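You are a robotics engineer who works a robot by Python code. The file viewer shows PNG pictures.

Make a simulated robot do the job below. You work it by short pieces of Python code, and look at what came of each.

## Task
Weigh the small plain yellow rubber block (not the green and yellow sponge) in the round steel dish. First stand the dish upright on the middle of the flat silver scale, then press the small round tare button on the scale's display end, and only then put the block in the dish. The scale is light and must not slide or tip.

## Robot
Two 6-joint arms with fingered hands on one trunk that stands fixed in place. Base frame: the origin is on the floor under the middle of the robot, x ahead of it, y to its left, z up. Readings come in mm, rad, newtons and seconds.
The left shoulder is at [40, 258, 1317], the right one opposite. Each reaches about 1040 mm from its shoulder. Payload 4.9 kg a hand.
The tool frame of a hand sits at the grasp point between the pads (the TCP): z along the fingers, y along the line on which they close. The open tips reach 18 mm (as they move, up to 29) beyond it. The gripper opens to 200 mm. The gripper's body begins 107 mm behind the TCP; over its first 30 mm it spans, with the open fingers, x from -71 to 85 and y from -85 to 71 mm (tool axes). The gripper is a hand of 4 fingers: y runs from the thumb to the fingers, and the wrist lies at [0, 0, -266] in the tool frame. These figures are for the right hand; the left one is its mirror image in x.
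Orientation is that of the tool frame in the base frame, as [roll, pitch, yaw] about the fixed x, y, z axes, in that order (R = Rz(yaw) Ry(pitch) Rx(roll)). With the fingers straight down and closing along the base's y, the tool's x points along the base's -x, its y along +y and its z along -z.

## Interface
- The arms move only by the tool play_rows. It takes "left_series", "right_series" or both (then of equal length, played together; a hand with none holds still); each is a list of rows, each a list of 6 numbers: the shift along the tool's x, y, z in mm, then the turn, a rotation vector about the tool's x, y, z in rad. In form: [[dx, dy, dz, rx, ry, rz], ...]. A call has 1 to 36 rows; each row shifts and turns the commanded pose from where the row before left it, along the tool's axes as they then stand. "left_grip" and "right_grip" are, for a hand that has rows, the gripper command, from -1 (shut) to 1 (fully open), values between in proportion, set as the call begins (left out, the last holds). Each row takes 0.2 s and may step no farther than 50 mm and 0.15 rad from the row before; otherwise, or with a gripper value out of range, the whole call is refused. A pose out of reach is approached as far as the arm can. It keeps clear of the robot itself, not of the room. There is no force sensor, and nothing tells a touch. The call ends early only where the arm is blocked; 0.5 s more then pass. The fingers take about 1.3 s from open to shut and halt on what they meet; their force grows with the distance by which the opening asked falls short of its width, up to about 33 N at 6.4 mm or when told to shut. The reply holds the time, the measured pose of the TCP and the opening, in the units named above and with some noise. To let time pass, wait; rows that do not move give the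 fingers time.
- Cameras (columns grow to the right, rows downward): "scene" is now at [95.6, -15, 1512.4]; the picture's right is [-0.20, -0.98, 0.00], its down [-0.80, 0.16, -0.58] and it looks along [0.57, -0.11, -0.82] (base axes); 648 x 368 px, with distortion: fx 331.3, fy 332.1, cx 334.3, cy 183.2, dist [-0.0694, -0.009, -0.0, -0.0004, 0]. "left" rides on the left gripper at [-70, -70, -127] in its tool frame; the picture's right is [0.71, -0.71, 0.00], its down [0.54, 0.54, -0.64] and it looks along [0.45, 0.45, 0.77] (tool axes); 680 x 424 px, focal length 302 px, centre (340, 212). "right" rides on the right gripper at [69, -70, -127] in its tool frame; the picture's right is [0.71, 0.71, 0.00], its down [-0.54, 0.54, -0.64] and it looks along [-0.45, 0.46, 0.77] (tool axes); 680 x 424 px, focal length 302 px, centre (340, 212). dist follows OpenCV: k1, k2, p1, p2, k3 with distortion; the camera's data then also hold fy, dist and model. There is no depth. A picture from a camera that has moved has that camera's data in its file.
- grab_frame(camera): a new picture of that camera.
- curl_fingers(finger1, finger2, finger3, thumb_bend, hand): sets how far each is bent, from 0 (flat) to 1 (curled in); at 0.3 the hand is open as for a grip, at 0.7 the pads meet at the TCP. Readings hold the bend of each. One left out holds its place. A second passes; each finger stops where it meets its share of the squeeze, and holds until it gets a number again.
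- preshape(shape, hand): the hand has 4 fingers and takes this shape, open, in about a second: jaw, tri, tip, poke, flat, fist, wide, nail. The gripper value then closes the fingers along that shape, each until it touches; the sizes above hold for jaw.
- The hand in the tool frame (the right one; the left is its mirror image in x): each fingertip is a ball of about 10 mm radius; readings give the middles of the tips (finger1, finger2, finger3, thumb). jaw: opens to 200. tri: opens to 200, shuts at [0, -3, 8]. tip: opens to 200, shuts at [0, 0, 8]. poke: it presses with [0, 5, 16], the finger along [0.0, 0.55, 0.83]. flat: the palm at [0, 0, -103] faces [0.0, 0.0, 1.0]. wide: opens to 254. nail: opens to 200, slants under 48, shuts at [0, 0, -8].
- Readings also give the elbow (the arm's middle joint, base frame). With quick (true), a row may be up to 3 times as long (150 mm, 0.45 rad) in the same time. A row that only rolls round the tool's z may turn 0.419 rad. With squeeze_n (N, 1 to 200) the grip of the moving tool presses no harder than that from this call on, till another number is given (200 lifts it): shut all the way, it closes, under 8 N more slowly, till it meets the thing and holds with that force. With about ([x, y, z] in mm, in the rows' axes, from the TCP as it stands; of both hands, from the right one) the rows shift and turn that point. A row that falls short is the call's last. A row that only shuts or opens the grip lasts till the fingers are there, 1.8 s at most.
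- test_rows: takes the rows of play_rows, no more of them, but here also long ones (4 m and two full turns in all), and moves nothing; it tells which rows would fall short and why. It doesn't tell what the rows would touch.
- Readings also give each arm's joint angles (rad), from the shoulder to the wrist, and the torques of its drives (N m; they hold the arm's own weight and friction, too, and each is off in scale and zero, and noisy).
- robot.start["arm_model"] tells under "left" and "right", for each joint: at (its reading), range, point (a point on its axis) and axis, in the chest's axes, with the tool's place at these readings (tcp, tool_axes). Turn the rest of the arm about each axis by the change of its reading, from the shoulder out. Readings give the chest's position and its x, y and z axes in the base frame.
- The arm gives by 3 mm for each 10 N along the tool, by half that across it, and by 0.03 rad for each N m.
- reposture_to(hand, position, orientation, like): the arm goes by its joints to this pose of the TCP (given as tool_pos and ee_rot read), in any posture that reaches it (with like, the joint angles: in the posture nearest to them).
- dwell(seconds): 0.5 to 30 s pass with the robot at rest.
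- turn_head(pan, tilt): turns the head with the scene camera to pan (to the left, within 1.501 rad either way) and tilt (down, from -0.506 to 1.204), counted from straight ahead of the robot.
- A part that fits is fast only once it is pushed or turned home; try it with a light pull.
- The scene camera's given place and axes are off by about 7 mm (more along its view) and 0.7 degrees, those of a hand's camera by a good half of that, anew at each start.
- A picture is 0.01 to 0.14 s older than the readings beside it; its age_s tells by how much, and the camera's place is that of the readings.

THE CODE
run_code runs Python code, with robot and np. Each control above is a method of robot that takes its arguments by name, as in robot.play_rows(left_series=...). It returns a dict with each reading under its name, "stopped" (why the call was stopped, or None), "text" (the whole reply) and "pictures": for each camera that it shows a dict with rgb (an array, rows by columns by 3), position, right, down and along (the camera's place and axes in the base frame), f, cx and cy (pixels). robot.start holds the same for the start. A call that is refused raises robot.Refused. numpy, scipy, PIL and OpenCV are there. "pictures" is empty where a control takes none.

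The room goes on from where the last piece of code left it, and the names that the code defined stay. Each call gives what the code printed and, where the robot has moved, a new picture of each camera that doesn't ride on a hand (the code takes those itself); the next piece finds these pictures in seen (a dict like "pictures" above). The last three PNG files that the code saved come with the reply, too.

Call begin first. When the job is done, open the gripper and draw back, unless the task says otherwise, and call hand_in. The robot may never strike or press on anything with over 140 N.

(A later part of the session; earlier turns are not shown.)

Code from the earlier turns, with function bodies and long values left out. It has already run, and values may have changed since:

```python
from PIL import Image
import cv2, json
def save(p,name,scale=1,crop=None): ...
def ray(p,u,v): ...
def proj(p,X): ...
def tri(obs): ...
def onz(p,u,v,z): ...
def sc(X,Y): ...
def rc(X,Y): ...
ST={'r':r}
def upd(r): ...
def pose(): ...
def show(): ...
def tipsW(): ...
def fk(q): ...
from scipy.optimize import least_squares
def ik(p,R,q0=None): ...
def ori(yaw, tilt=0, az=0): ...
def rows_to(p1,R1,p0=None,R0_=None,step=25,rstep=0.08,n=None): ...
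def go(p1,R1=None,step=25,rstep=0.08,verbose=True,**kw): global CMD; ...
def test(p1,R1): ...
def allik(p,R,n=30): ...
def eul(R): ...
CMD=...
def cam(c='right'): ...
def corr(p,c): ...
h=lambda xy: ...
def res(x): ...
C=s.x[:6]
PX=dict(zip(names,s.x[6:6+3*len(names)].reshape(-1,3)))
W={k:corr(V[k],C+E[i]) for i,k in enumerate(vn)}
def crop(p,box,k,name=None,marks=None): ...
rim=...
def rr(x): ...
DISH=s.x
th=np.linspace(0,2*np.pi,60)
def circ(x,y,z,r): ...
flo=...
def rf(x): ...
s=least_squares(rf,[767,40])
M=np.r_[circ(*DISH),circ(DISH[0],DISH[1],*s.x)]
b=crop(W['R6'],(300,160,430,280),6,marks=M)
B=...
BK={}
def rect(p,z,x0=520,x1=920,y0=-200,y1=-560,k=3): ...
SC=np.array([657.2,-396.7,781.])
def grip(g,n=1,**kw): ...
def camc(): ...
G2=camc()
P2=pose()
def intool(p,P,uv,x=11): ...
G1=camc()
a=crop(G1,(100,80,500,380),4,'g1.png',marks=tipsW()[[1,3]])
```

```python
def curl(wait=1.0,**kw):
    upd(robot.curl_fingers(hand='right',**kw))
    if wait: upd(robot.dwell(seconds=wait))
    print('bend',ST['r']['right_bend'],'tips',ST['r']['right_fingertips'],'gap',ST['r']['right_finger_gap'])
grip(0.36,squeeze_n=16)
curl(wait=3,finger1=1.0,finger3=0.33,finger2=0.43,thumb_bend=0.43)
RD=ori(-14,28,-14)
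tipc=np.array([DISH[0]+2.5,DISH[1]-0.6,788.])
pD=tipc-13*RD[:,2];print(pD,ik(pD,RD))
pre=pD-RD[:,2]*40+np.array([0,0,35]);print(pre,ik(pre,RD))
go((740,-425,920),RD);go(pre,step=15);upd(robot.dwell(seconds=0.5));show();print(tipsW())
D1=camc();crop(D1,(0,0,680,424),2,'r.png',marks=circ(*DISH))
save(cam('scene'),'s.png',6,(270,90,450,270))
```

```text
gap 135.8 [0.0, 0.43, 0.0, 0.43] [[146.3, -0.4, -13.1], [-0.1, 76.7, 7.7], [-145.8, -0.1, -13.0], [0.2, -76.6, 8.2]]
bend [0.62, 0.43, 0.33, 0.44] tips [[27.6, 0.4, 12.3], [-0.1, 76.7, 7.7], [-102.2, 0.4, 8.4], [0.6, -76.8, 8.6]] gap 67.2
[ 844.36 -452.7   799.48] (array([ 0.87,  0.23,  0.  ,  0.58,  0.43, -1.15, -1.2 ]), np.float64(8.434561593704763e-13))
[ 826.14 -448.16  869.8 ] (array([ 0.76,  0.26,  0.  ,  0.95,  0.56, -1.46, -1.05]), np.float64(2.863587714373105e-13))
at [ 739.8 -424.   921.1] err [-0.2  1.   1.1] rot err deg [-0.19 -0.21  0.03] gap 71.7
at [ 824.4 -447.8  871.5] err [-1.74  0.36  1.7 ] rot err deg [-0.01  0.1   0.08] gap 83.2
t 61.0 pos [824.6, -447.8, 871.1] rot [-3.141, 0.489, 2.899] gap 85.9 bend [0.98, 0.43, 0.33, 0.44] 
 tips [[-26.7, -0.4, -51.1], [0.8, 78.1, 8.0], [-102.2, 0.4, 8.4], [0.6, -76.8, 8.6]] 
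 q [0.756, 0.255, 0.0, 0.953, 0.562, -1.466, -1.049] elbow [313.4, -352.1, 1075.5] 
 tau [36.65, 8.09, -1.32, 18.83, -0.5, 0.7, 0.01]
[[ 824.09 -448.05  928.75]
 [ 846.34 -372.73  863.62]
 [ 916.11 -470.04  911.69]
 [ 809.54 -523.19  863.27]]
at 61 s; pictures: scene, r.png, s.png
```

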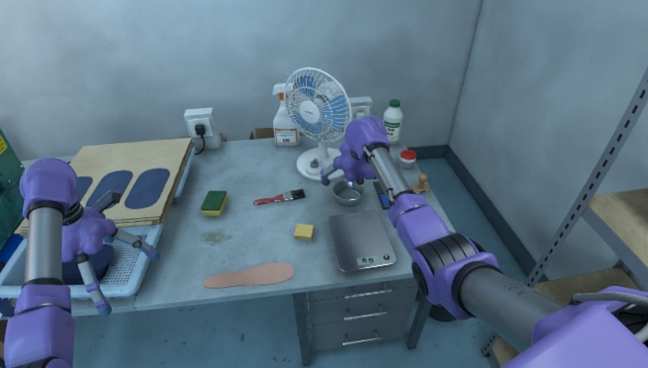

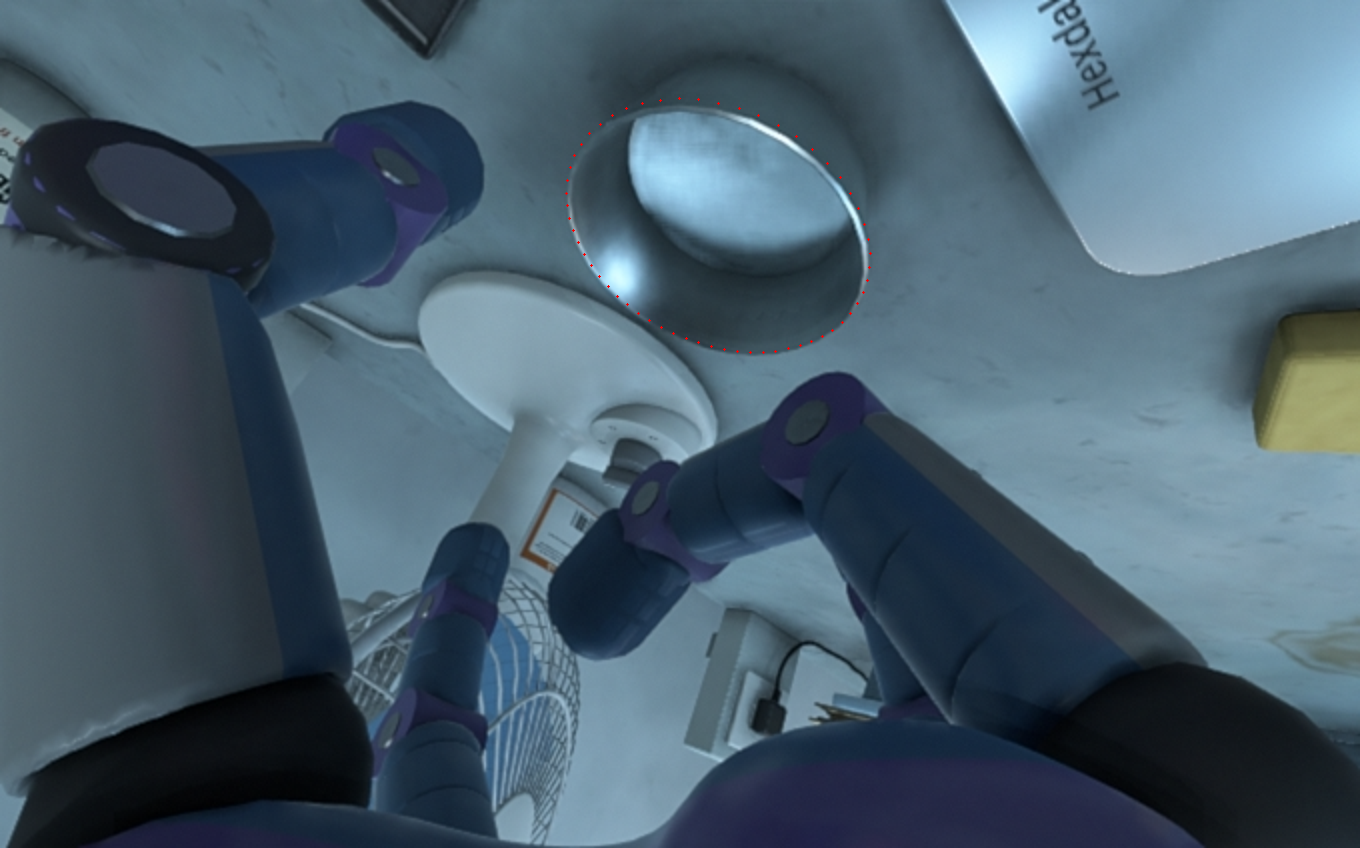

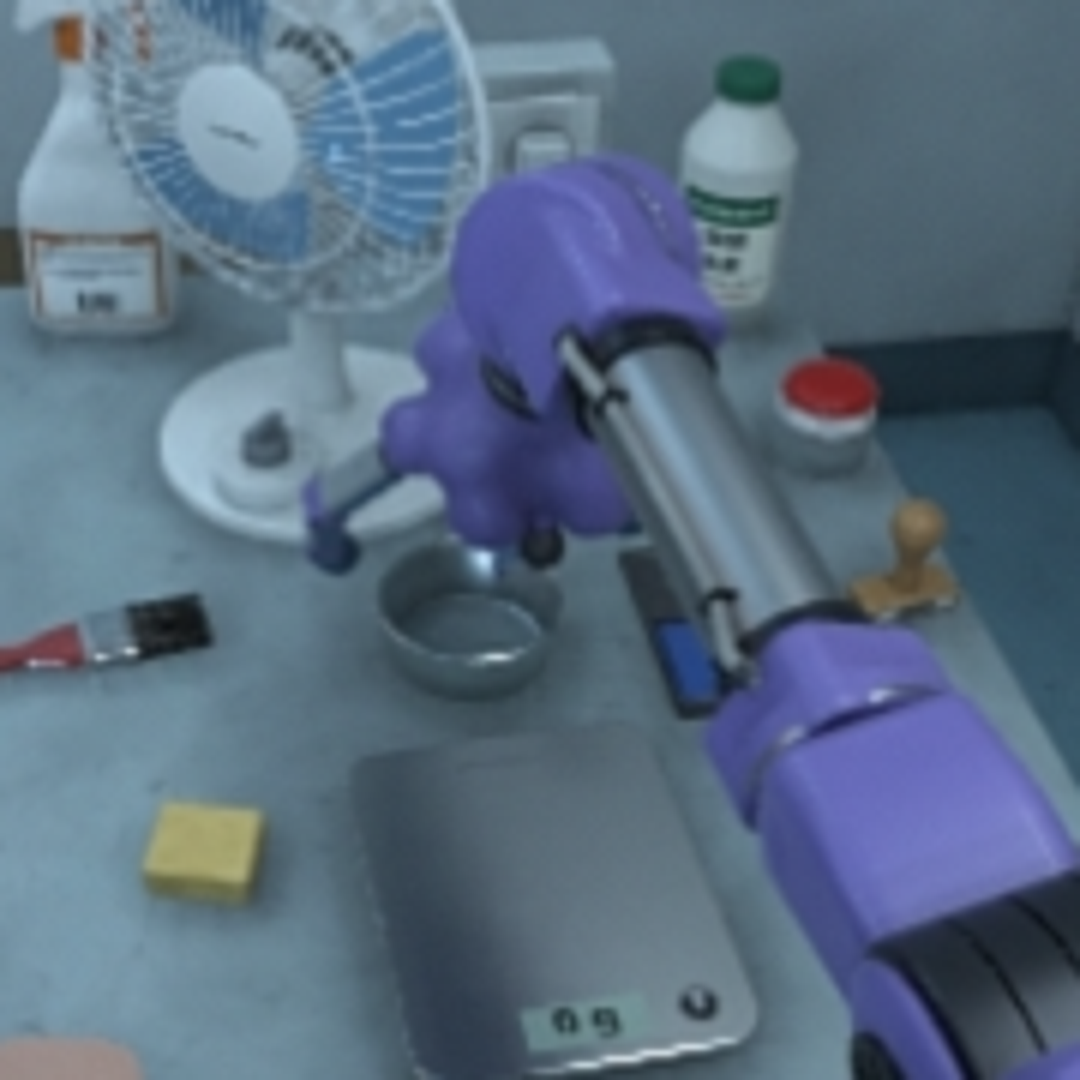

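```python
W['D1']=D1
rim['D1']=[(569,200),(590,137),(640,111),(700,106),(760,122),(820,167),(855,217),(866,265),(850,316),(800,347),(750,354),(700,344),(650,321),(600,276)]
s=least_squares(rr,DISH);print(s.x)
def r1(x): return [np.linalg.norm(onz(D1,*h(v),803)[:2]-x[:2])-x[2] for v in rim['D1']]
s1=least_squares(r1,[848,-453,53]);print(s1.x,s1.fun)
DISH=np.array([(s.x[0]+s1.x[0])/2,(s.x[1]+s1.x[1])/2,803,53.])
tipc=np.array([DISH[0]+2,DISH[1]-0.5,788.]);pD=tipc-8*RD[:,2];print(pD)
go(pD+np.array([-3,1,25]),step=10)
go(pD,step=6);upd(robot.dwell(seconds=0.5));show();print(tipsW())
D2=camc();crop(D2,(0,0,680,424),2,'r.png',marks=np.r_[circ(*DISH),tipsW()])
save(cam('scene'),'s.png',6,(270,90,450,270))
```

```text
[ 848.57 -453.26  802.61   53.17]
[ 848.98 -452.76   52.68] [-0.03  0.78  0.01  0.24  0.38 -0.73 -0.74 -0.3   0.73  0.22  0.66 -0.25 -0.34 -0.64]
[ 847.13 -452.6   795.06]
at [ 844.7 -451.   821.4] err [0.57 0.6  1.34] rot err deg [-0.03 -0.01  0.08] gap 89.3
at [ 847.7 -452.   795.8] err [0.57 0.6  0.74] rot err deg [-0.03 -0.01  0.08] gap 89.3
t 65.2 pos [847.7, -452.0, 796.0] rot [-3.141, 0.489, 2.899] gap 89.3 bend [1.0, 0.43, 0.33, 0.44] 
 tips [[-26.7, 0.3, -57.3], [0.8, 78.1, 8.0], [-102.2, 0.4, 8.4], [0.6, -76.8, 8.6]] 
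 q [0.897, 0.225, 0.0, 0.527, 0.415, -1.114, -1.211] elbow [342.4, -342.2, 1115.0] 
 tau [37.67, 6.02, -2.12, 19.03, -0.28, 0.64, 0.04]
[[ 844.53 -450.87  859.13]
 [ 869.44 -376.93  788.52]
 [ 939.21 -474.24  836.59]
 [ 832.64 -527.39  788.17]]
at 65 s; pictures: scene, r.png, s.png
```

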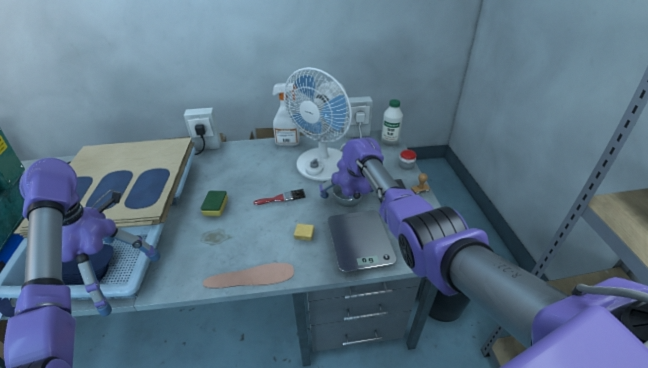

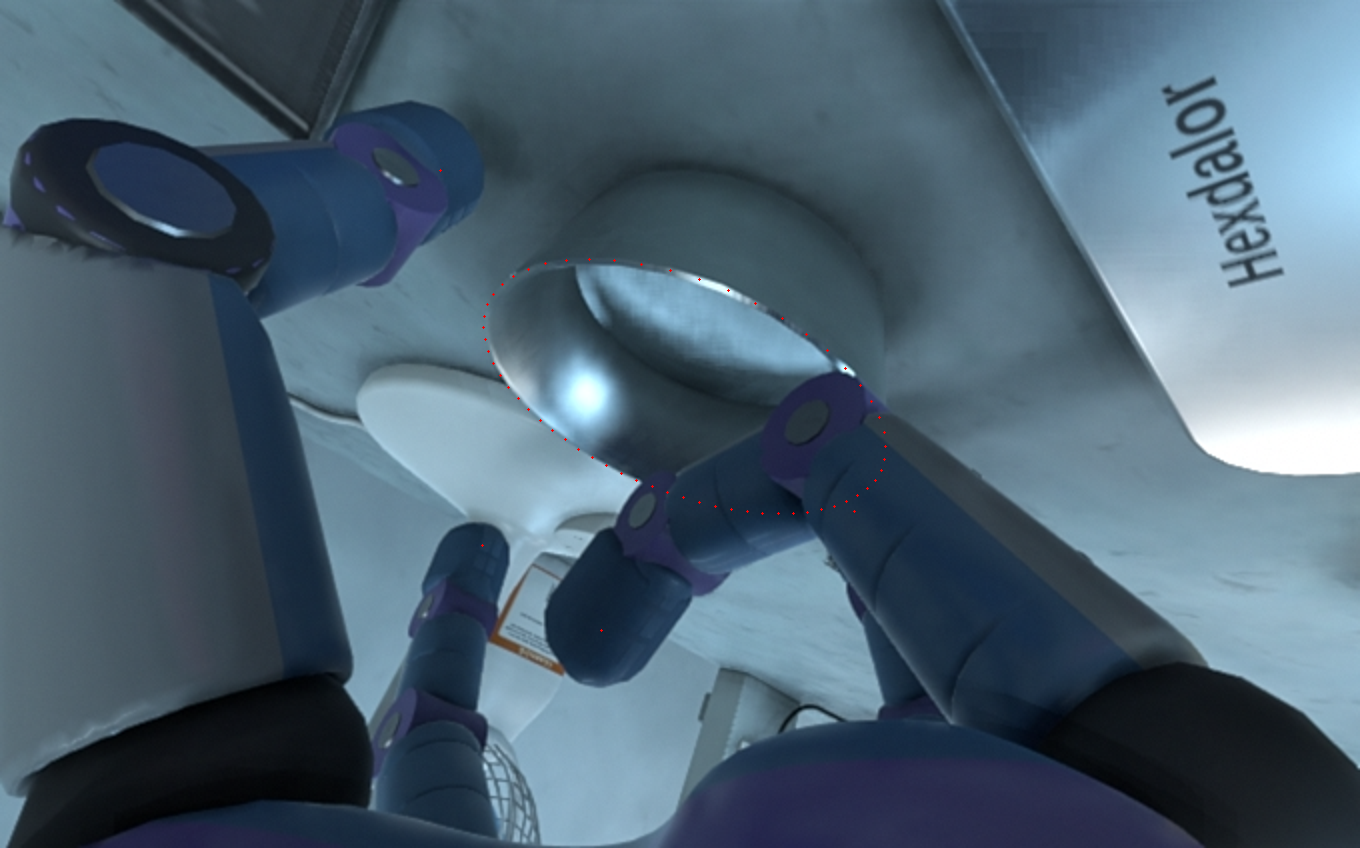

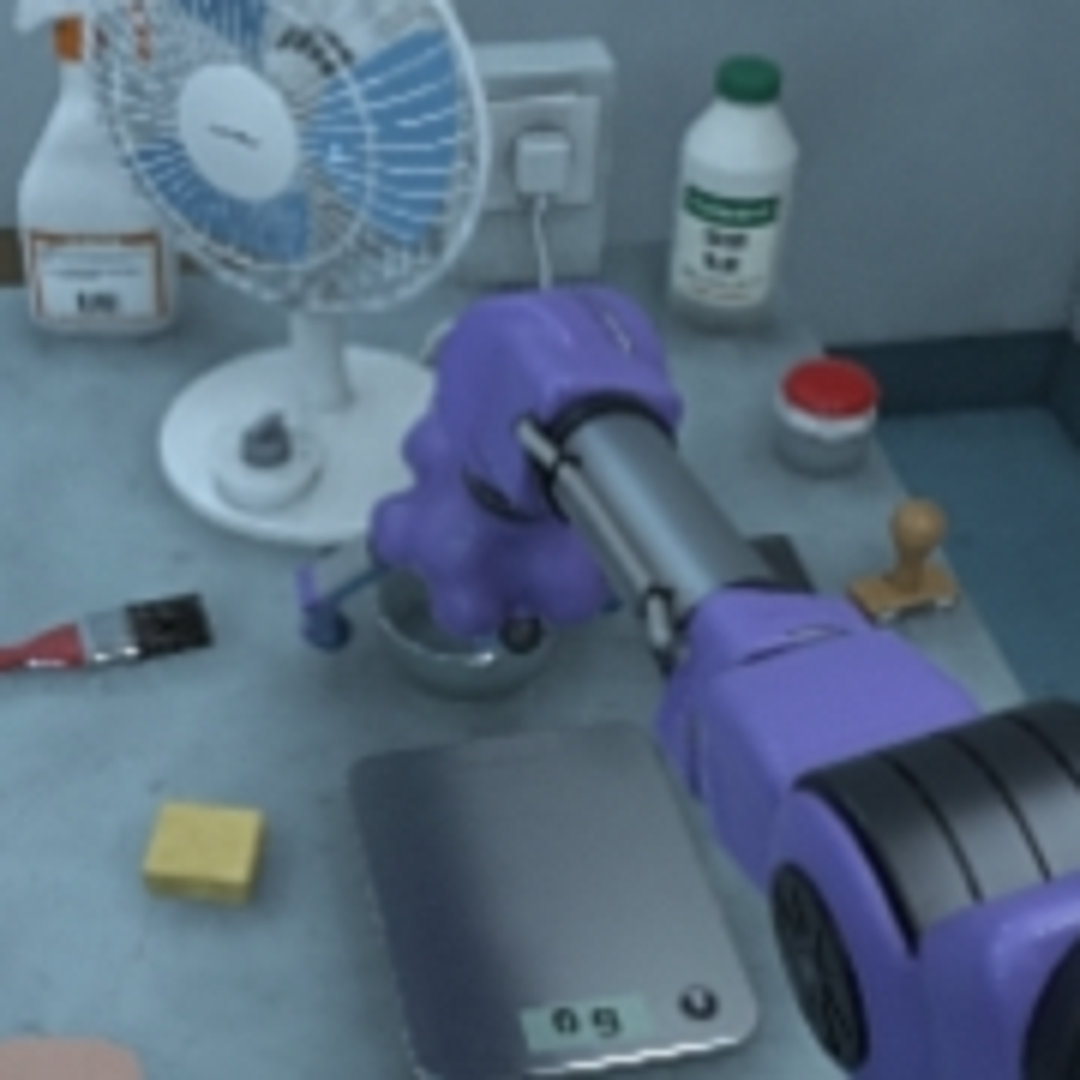

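```python
curl(wait=1,finger2=0.48,thumb_bend=0.48)
curl(wait=2,finger2=0.56,thumb_bend=0.56)
show();print(tipsW())
D3=camc();crop(D3,(0,0,680,424),2,'r.png',marks=np.r_[circ(*DISH),tipsW()])
save(cam('scene'),'s.png',6,(270,90,450,270))
```

```text
bend [1.0, 0.48, 0.33, 0.48] tips [[-26.7, 0.3, -57.3], [0.6, 64.7, 7.8], [-102.2, 0.4, 8.4], [-1.0, -65.1, 8.8]] gap 80.5
bend [1.0, 0.46, 0.33, 0.55] tips [[-26.7, 0.3, -57.3], [-0.6, 69.9, 10.3], [-102.2, 0.4, 8.4], [-0.3, -47.5, 8.5]] gap 69.3
t 70.4 pos [847.4, -451.5, 796.2] rot [3.14, 0.49, 2.899] gap 69.3 bend [1.0, 0.46, 0.33, 0.55] 
 tips [[-26.7, 0.3, -57.3], [-0.6, 69.9, 10.3], [-102.2, 0.4, 8.4], [-0.3, -47.5, 8.5]] 
 q [0.897, 0.227, 0.0, 0.529, 0.417, -1.114, -1.213] elbow [342.4, -342.2, 1115.0] 
 tau [38.01, 5.87, -0.82, 18.6, -0.44, 0.61, -0.05]
[[ 844.14 -450.48  859.32]
 [ 869.36 -384.91  787.49]
 [ 938.87 -473.71  836.89]
 [ 840.17 -498.63  788.77]]
at 70 s; pictures: scene, r.png, s.png
```

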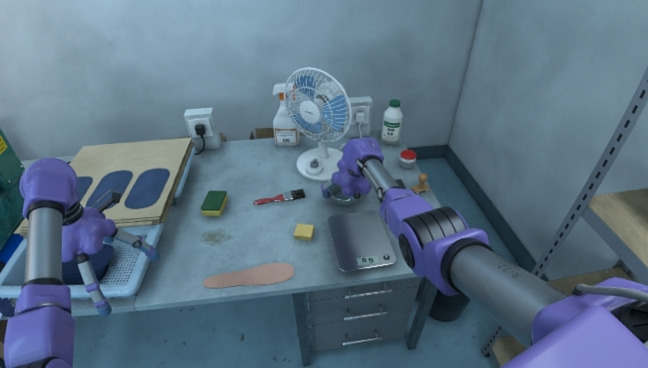

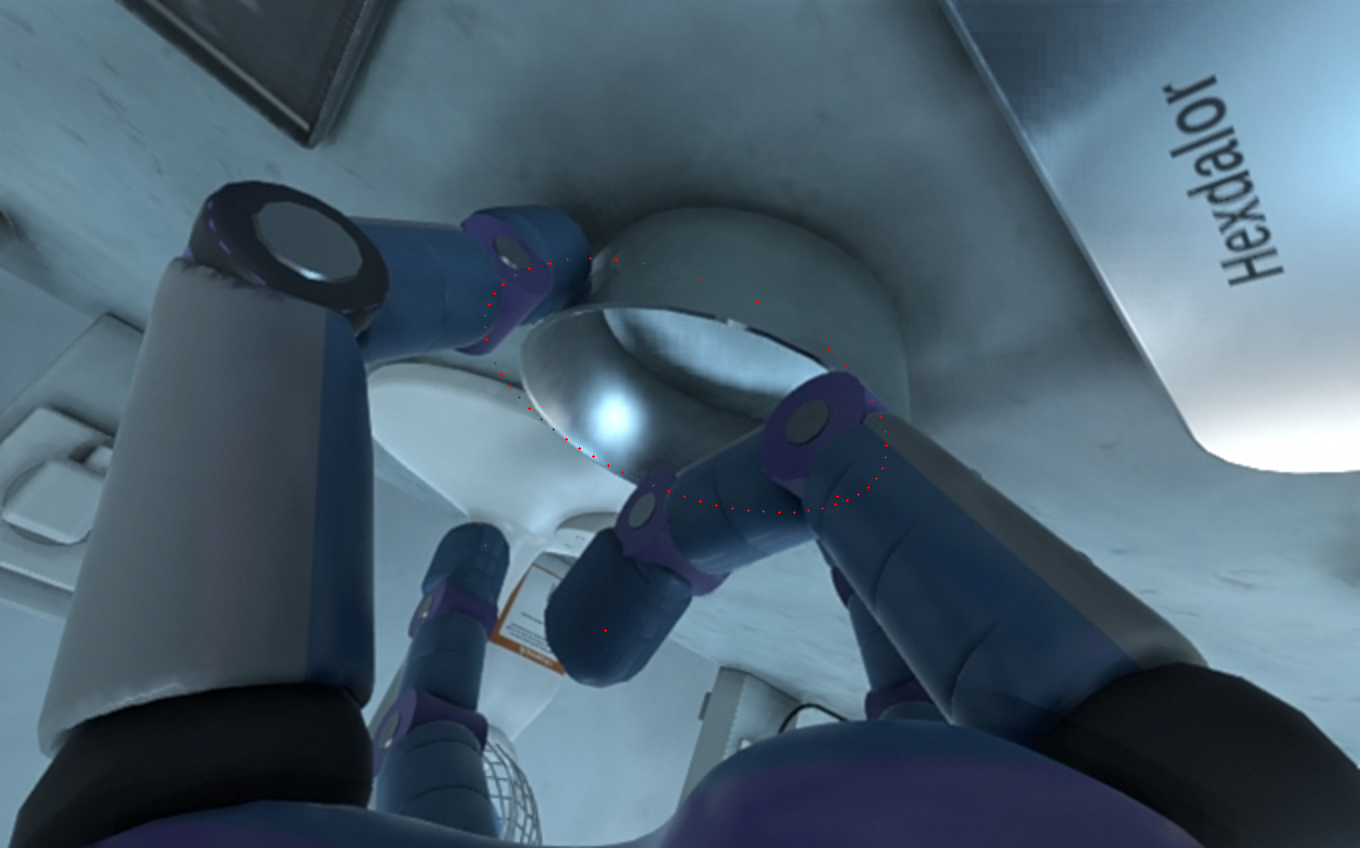

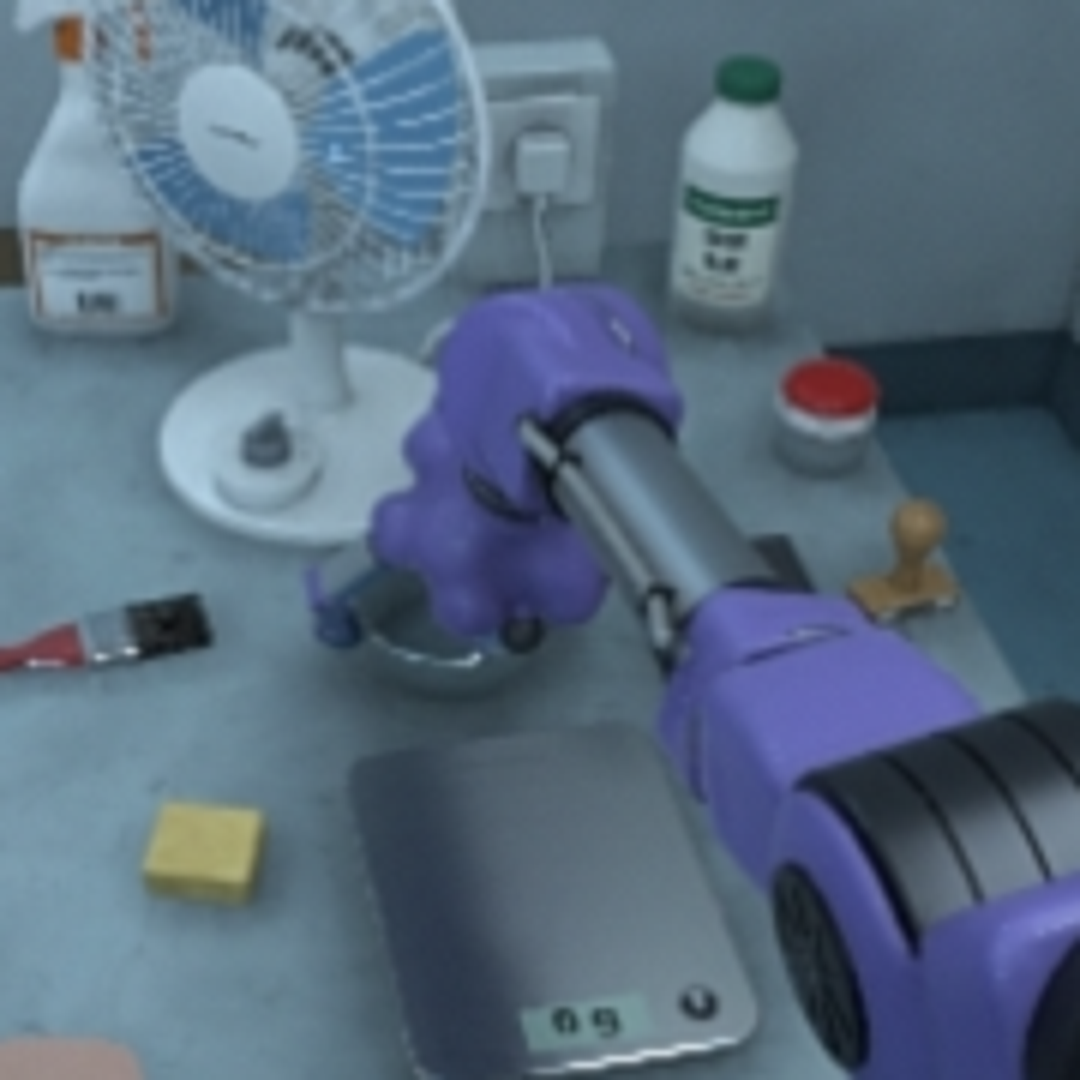

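```python
pG=CMD[0].copy();PG=pose();TG=np.array(ST['r']['right_fingertips'])
go(pG+[0,0,12],step=3)
D4=camc();show()
go(pG+[-5,1,45],step=6);upd(robot.dwell(seconds=0.5));show()
D5=camc()
a=np.hstack([crop(p,(220,60,500,280),2) for p in(D3,D4,D5)]);Image.fromarray(a).save('r.png')
save(cam('scene'),'s.png',6,(270,90,450,270))
```

```text
at [ 847.3 -452.3  806.9] err [ 0.17  0.3  -0.16] rot err deg [-0.07  0.06 -0.06] gap 69.0
t 71.6 pos [847.3, -452.3, 806.9] rot [-3.14, 0.488, 2.897] gap 69.0 bend [1.0, 0.46, 0.33, 0.55] 
 tips [[-26.7, 0.3, -57.3], [-0.6, 69.9, 10.3], [-102.2, 0.4, 8.4], [-0.3, -47.5, 8.5]] 
 q [0.878, 0.229, 0.0, 0.592, 0.435, -1.169, -1.189] elbow [341.3, -340.9, 1110.1] 
 tau [38.96, 7.49, -1.61, 19.12, -0.22, 0.71, -0.09]
at [ 843.2 -449.8  840.6] err [1.07 1.8  0.54] rot err deg [0.04 0.03 0.  ] gap 69.0
t 73.5 pos [843.3, -449.9, 840.4] rot [-3.14, 0.488, 2.897] gap 69.0 bend [1.0, 0.46, 0.33, 0.55] 
 tips [[-26.7, 0.3, -57.3], [-0.6, 69.9, 10.3], [-102.2, 0.4, 8.4], [-0.3, -46.3, 7.6]] 
 q [0.834, 0.239, 0.0, 0.749, 0.489, -1.309, -1.127] elbow [332.1, -347.5, 1100.4] 
 tau [38.99, 6.62, -1.39, 18.81, -0.44, 0.73, -0.01]
at 74 s; pictures: scene, r.png, s.png
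```

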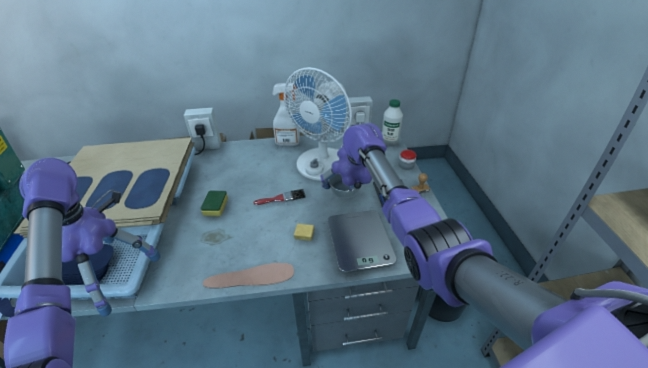

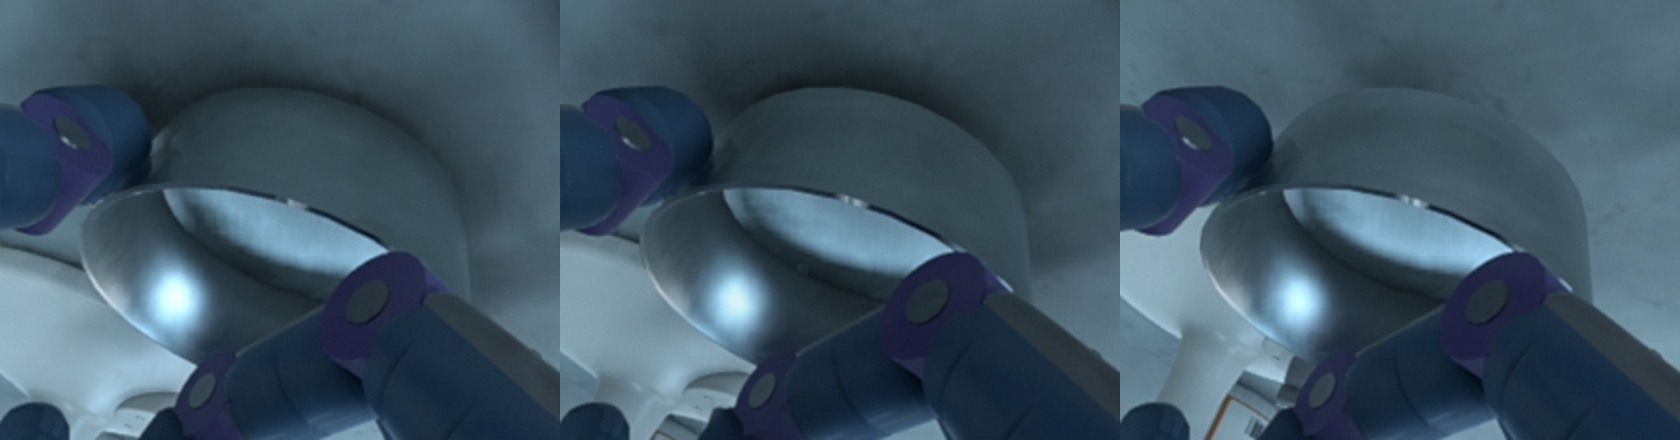

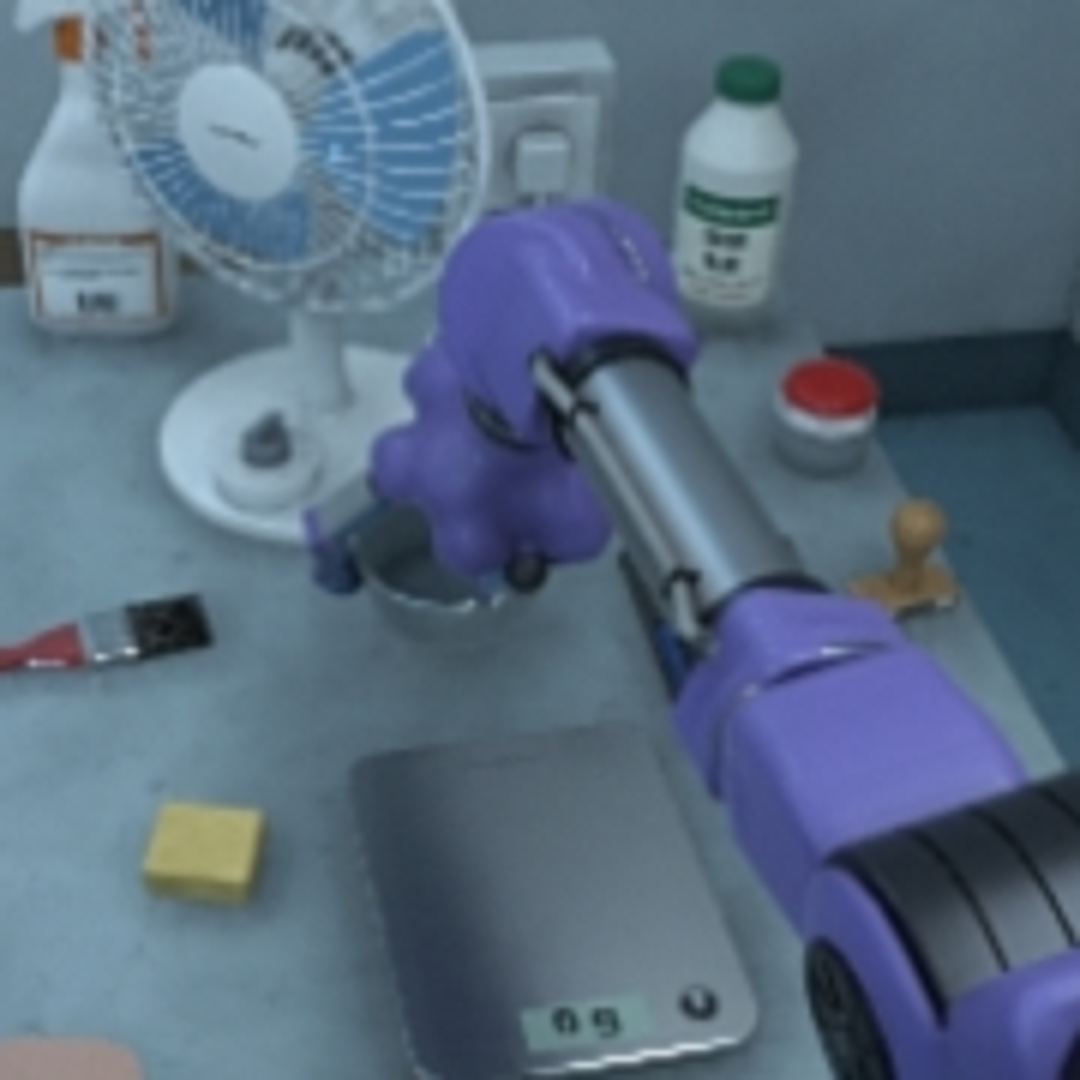

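```python
pts=[(521,355),(545,319),(600,305),(660,308),(720,319),(780,340),(825,366),(545,420),(590,453),(630,474)]
s1=least_squares(lambda x:[np.linalg.norm(onz(D3,*h(v),803)[:2]-x[:2])-53 for v in pts],[851,-442]);print(s1.x,s1.fun)
off=np.r_[s1.x,765]-PG[0];print(off)
pS=SC-off;print(pS)
go([pS[0],pS[1],pG[2]+45],step=14)
go(pS+[0,0,8],step=5);upd(robot.dwell(seconds=0.5));show()
D6=camc();crop(D6,(0,0,680,424),2,'r.png',marks=np.r_[circ(SC[0],SC[1],781,44),circ(SC[0],SC[1],781+38+8,53)])
save(cam('scene'),'s.png',6,(290,130,450,290))
```

```text
[ 852.54 -440.88] [ 1.1   0.59 -0.7  -1.56 -1.26 -0.95 -1.4   2.73 -1.65 -5.6 ]
[  5.14  10.62 -31.2 ]
[ 652.06 -407.32  812.2 ]
at [ 651.4 -406.7  841.1] err [-0.66  0.62  1.04] rot err deg [-0.12 -0.16  0.06] gap 68.9
at [ 652.  -406.6  822.4] err [-0.06  0.72  2.2 ] rot err deg [-0.07  0.06  0.  ] gap 68.9
t 78.5 pos [652.5, -406.5, 821.4] rot [-3.14, 0.488, 2.898] gap 68.9 bend [1.0, 0.46, 0.33, 0.55] 
 tips [[-26.7, 0.3, -57.3], [-0.6, 69.9, 10.3], [-102.2, 0.4, 8.4], [-0.3, -46.3, 7.6]] 
 q [0.194, 0.326, 0.0, 1.662, 0.698, -1.649, -0.808] elbow [139.5, -377.1, 975.6] 
 tau [24.87, 9.84, -1.66, 17.94, -0.51, 0.66, 0.0]
at 79 s; pictures: scene, r.png, s.png
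```

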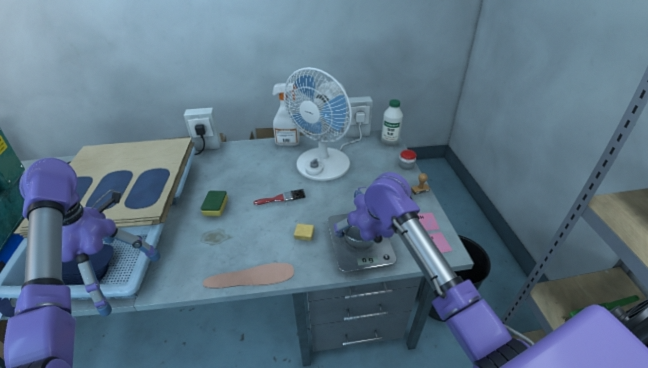

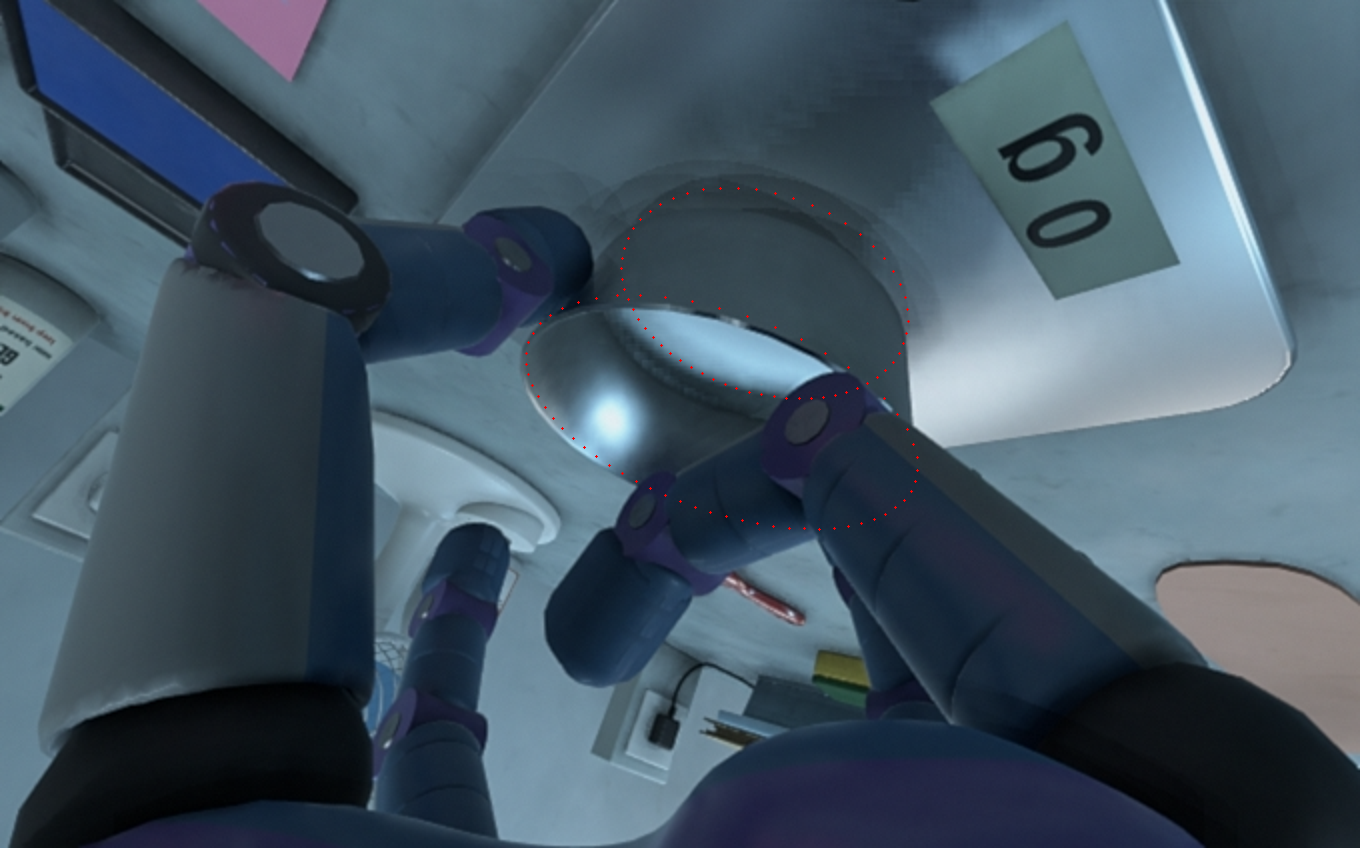

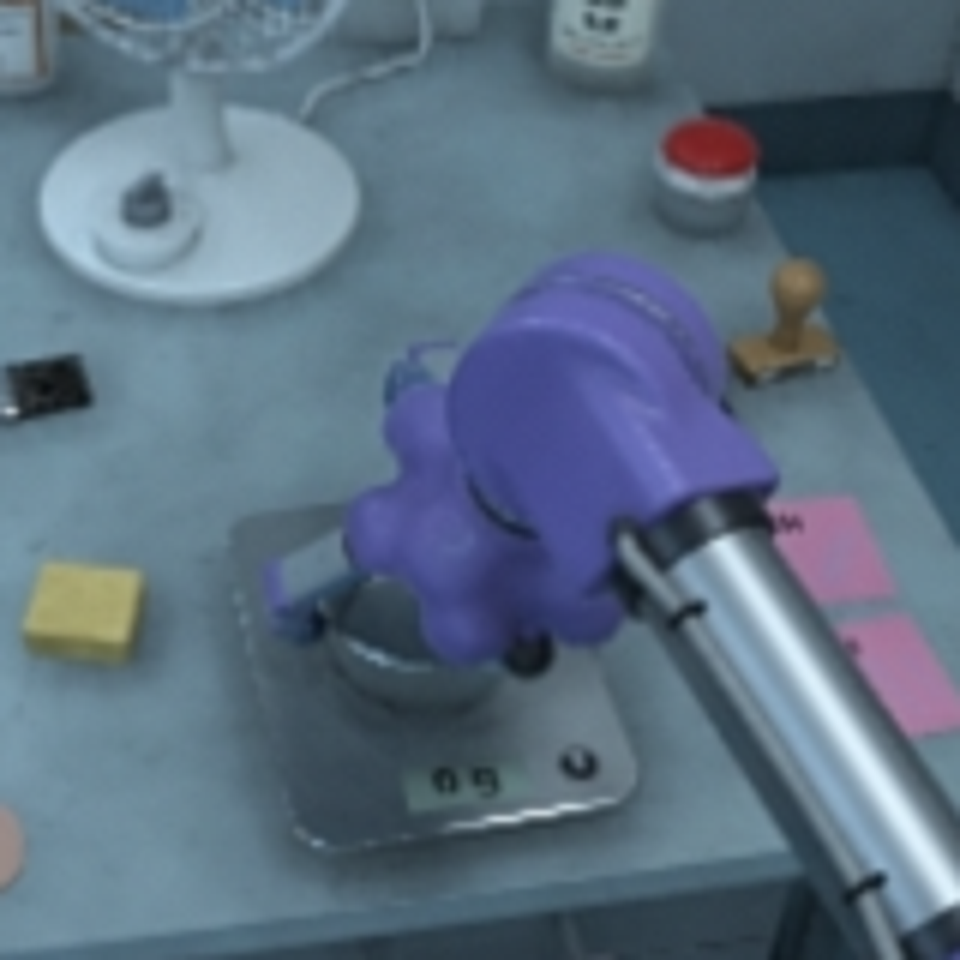

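```python
DC=np.mean([PX[k] for k in('dTL','dTR','dBL','dBR')],0)
ua=np.array([np.cos(np.radians(-14.6)),np.sin(np.radians(-14.6)),0]);va=np.array([ua[1],-ua[0],0])
def disp(p,k=4,label=None):
    a=np.arange(18,-18,-1/k);b=np.arange(-36,70,1/k);A,Bq=np.meshgrid(a,b,indexing='ij')
    P=DC+A.reshape(-1,1)*ua+Bq.reshape(-1,1)*va;uv=proj(p,P).astype(np.float32)
    im=cv2.remap(p['rgb'],uv[:,0].reshape(A.shape),uv[:,1].reshape(A.shape),cv2.INTER_CUBIC)
    if label:cv2.putText(im,label,(2,14),cv2.FONT_HERSHEY_SIMPLEX,.5,(255,0,0),1)
    return im
ims=[]
for dz in(5,3,1.5,0):
    go(pS+[0,0,dz],step=2);upd(robot.dwell(seconds=0.6));p=camc();ims.append(disp(p,label=str(ST['r']['right_tool_pos'][2])))
Image.fromarray(np.vstack(ims)).save('d.png');save(p,'r.png',2);show()
```

```text
at [ 651.2 -407.4  818.1] err [-0.86 -0.08  0.9 ] rot err deg [-0.07  0.06  0.  ] gap 68.9
at [ 652.6 -407.3  815.3] err [0.54 0.02 0.1 ] rot err deg [-0.07  0.06  0.  ] gap 68.9
at [ 653.  -405.7  815. ] err [0.94 1.62 1.3 ] rot err deg [-0.07  0.06  0.  ] gap 68.9
at [ 653.  -405.7  814.5] err [0.94 1.62 2.3 ] rot err deg [0.04 0.03 0.06] gap 68.9
t 82.8 pos [651.7, -406.0, 813.9] rot [3.137, 0.488, 2.897] gap 68.7 bend [1.0, 0.46, 0.33, 0.55] 
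 tips [[-26.7, 0.3, -57.3], [-0.6, 69.9, 8.9], [-102.2, 0.4, 8.4], [-0.3, -46.3, 7.6]] 
 q [0.188, 0.321, 0.0, 1.648, 0.688, -1.625, -0.82] elbow [137.1, -376.9, 975.0] 
 tau [23.18, 9.64, -1.87, 16.42, -0.52, 0.51, -0.09]
at 83 s; pictures: scene, d.png, r.png
```

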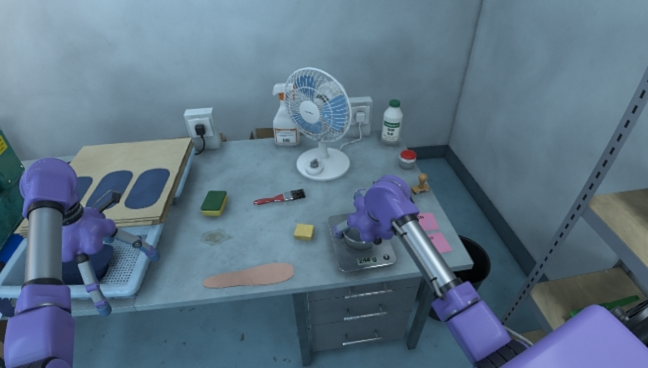

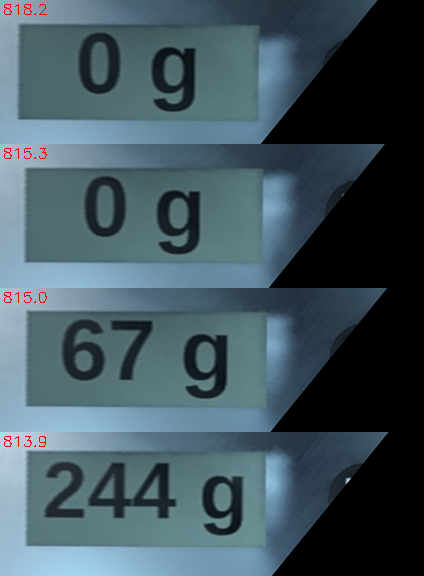

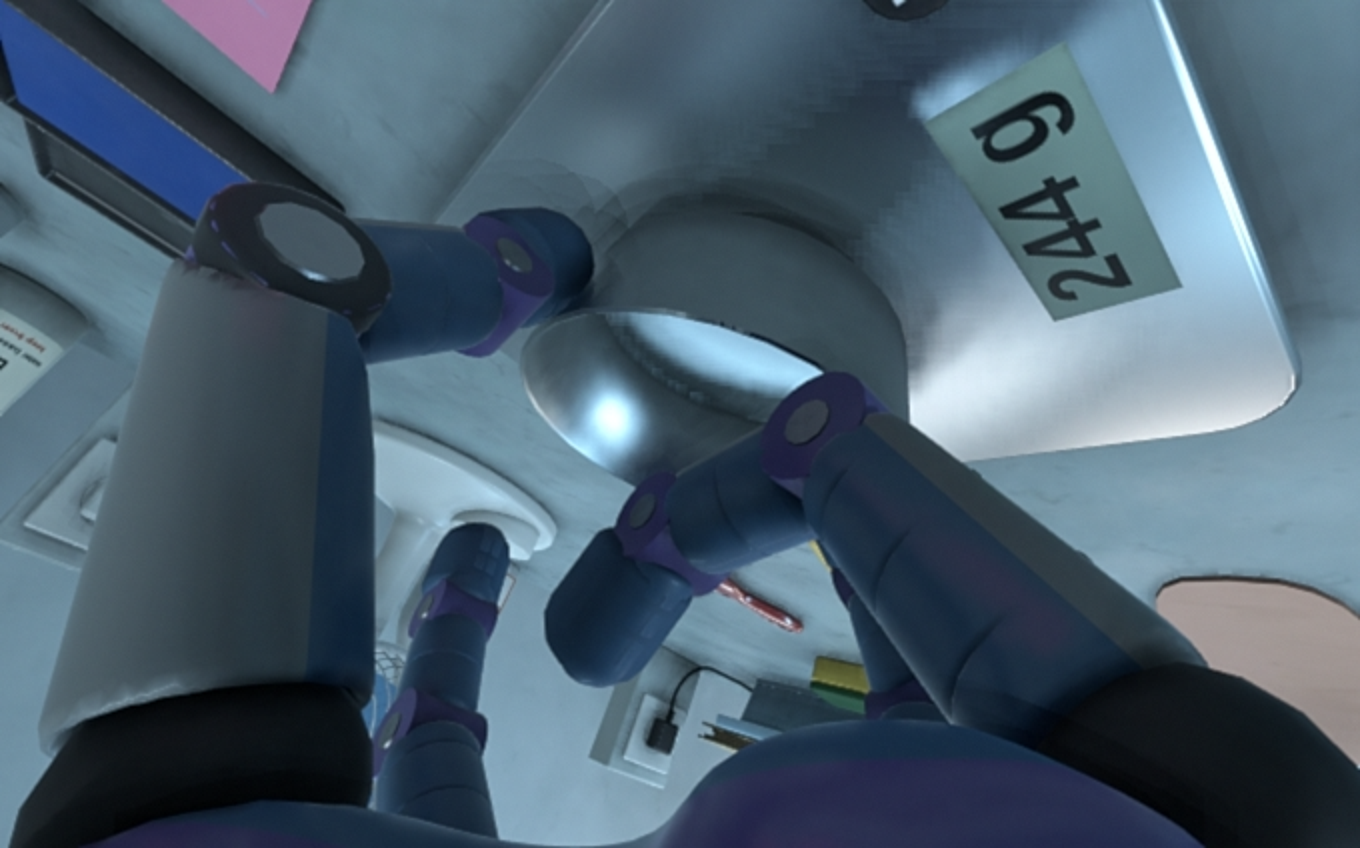

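```python
curl(wait=2,finger2=0.38,thumb_bend=0.45)
p=camc();ims=[disp(p)];save(p,'r0.png',2);print(tipsW())
```

```text
bend [1.0, 0.38, 0.33, 0.45] tips [[-26.7, 0.3, -57.3], [0.6, 88.4, 8.2], [-102.2, 0.4, 8.4], [0.2, -72.1, 7.0]] gap 85.5
[[ 648.75 -404.96  876.73]
 [ 676.25 -320.84  806.28]
 [ 743.45 -428.12  854.1 ]
 [ 637.68 -476.64  807.16]]
at 86 s; pictures: scene, r0.png
```

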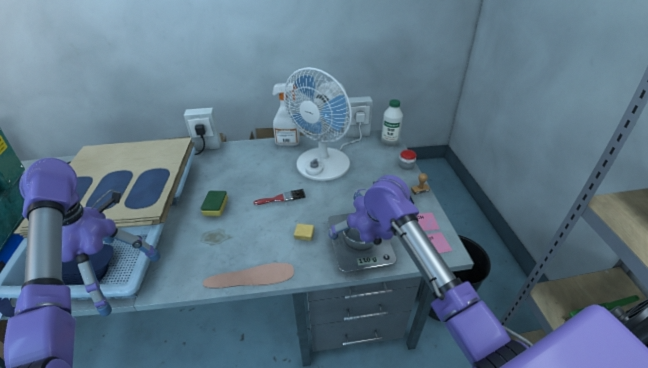

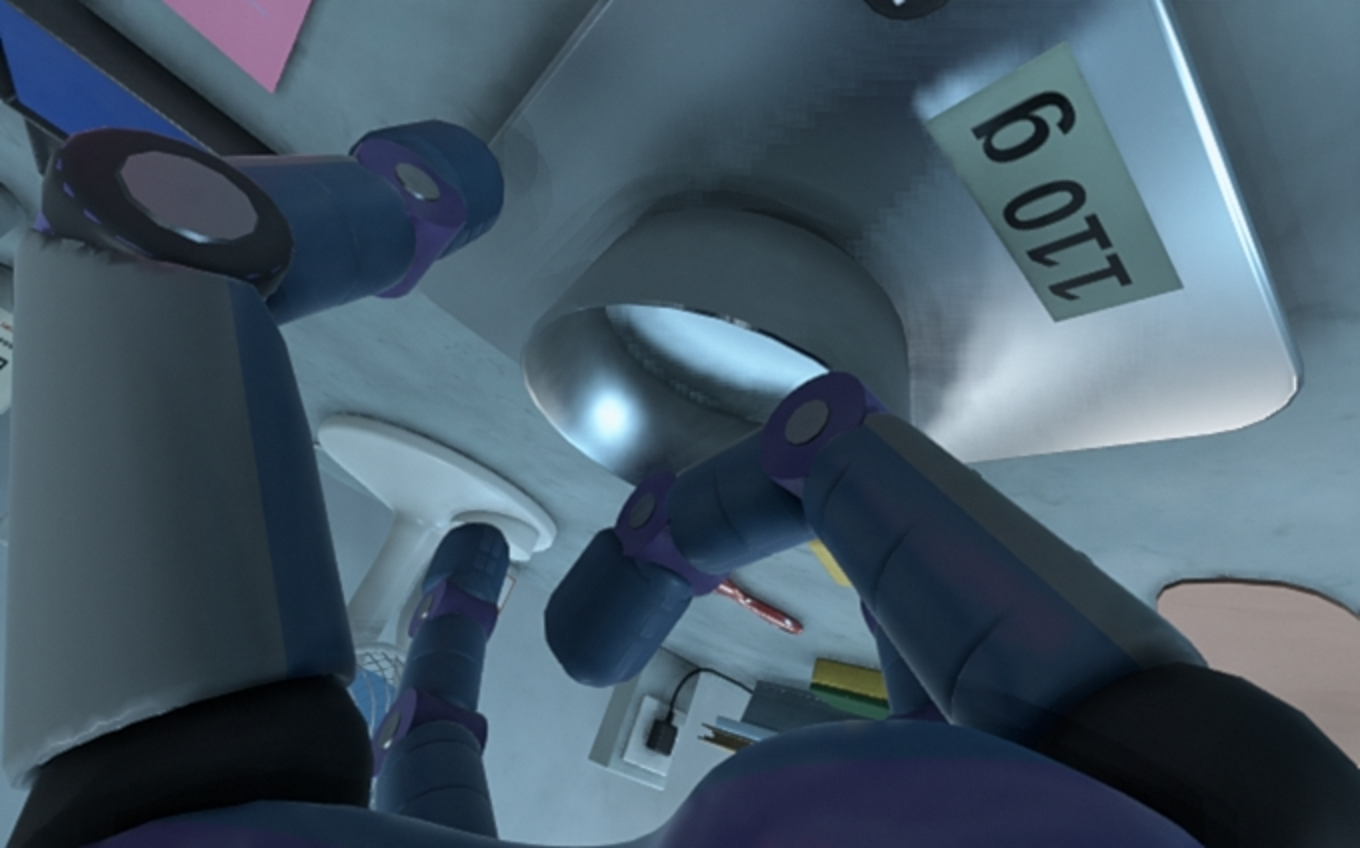

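```python
go(pS+[0,0,40],step=8)
go([620,-410,920],step=20)
upd(robot.play_rows(right_series=[[0]*6],squeeze_n=200))
curl(wait=2,finger1=0.35)
p=camc();W['A1']=p;crop(p,(0,0,680,424),2,'r0.png',marks=np.r_[circ(SC[0],SC[1],781+38,53),list(PX.values())])
upd(robot.preshape(shape='poke',hand='right'));upd(robot.dwell(seconds=1.5));show()
RB=ori(76,20,-14)
BTN=PX['btn'].copy()
for z in(920,840,790):print(ik(np.array([BTN[0],BTN[1],z]),RB))
test([575,-425,900],RB)
```

```text
at [ 653.1 -407.3  854.2] err [1.04 0.02 2.  ] rot err deg [0.14 0.01 0.17] gap 85.5
at [ 618.8 -408.9  920.1] err [-1.2  1.1  0.1] rot err deg [-0.17 -0.15  0.03] gap 85.5
bend [0.36, 0.38, 0.33, 0.42] tips [[95.9, -0.1, 9.3], [0.6, 88.4, 8.2], [-102.2, 0.4, 8.4], [0.2, -72.1, 7.0]] gap 104.5
t 94.9 pos [618.9, -409.3, 919.6] rot [3.141, 0.488, 2.899] gap 0.0 bend [0.75, 0.75, 0.75, 0.81] 
 tips [[34.5, 0.0, -38.8], [-0.7, 33.8, -38.9], [-34.0, 0.1, -39.7], [0.3, 0.2, 7.6]] 
 q [0.192, 0.457, 0.0, 1.902, 0.965, -1.957, -0.574] elbow [135.6, -423.8, 992.1] 
 tau [21.05, 13.41, -1.26, 14.97, -0.44, 0.32, 0.01]
(array([ 0.13,  0.63,  0.  ,  1.97,  1.26, -2.1 , -1.97]), np.float64(6.126578169116169e-13))
(array([ 0.05,  0.53,  0.  ,  1.87,  1.03, -1.88, -2.16]), np.float64(4.803029240444539e-13))
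(array([ 0.02,  0.47,  0.  ,  1.78,  0.91, -1.74, -2.27]), np.float64(8.276469776117712e-13))
every row is in reach
right fingertips at the last pose, as now bent (base frame): [[554.0, -454.0, 938.0], [531.0, -413.0, 926.0], [571.0, -387.0, 938.0], [578.0, -424.0, 894.0]]
at 95 s; pictures: scene, r0.png
```

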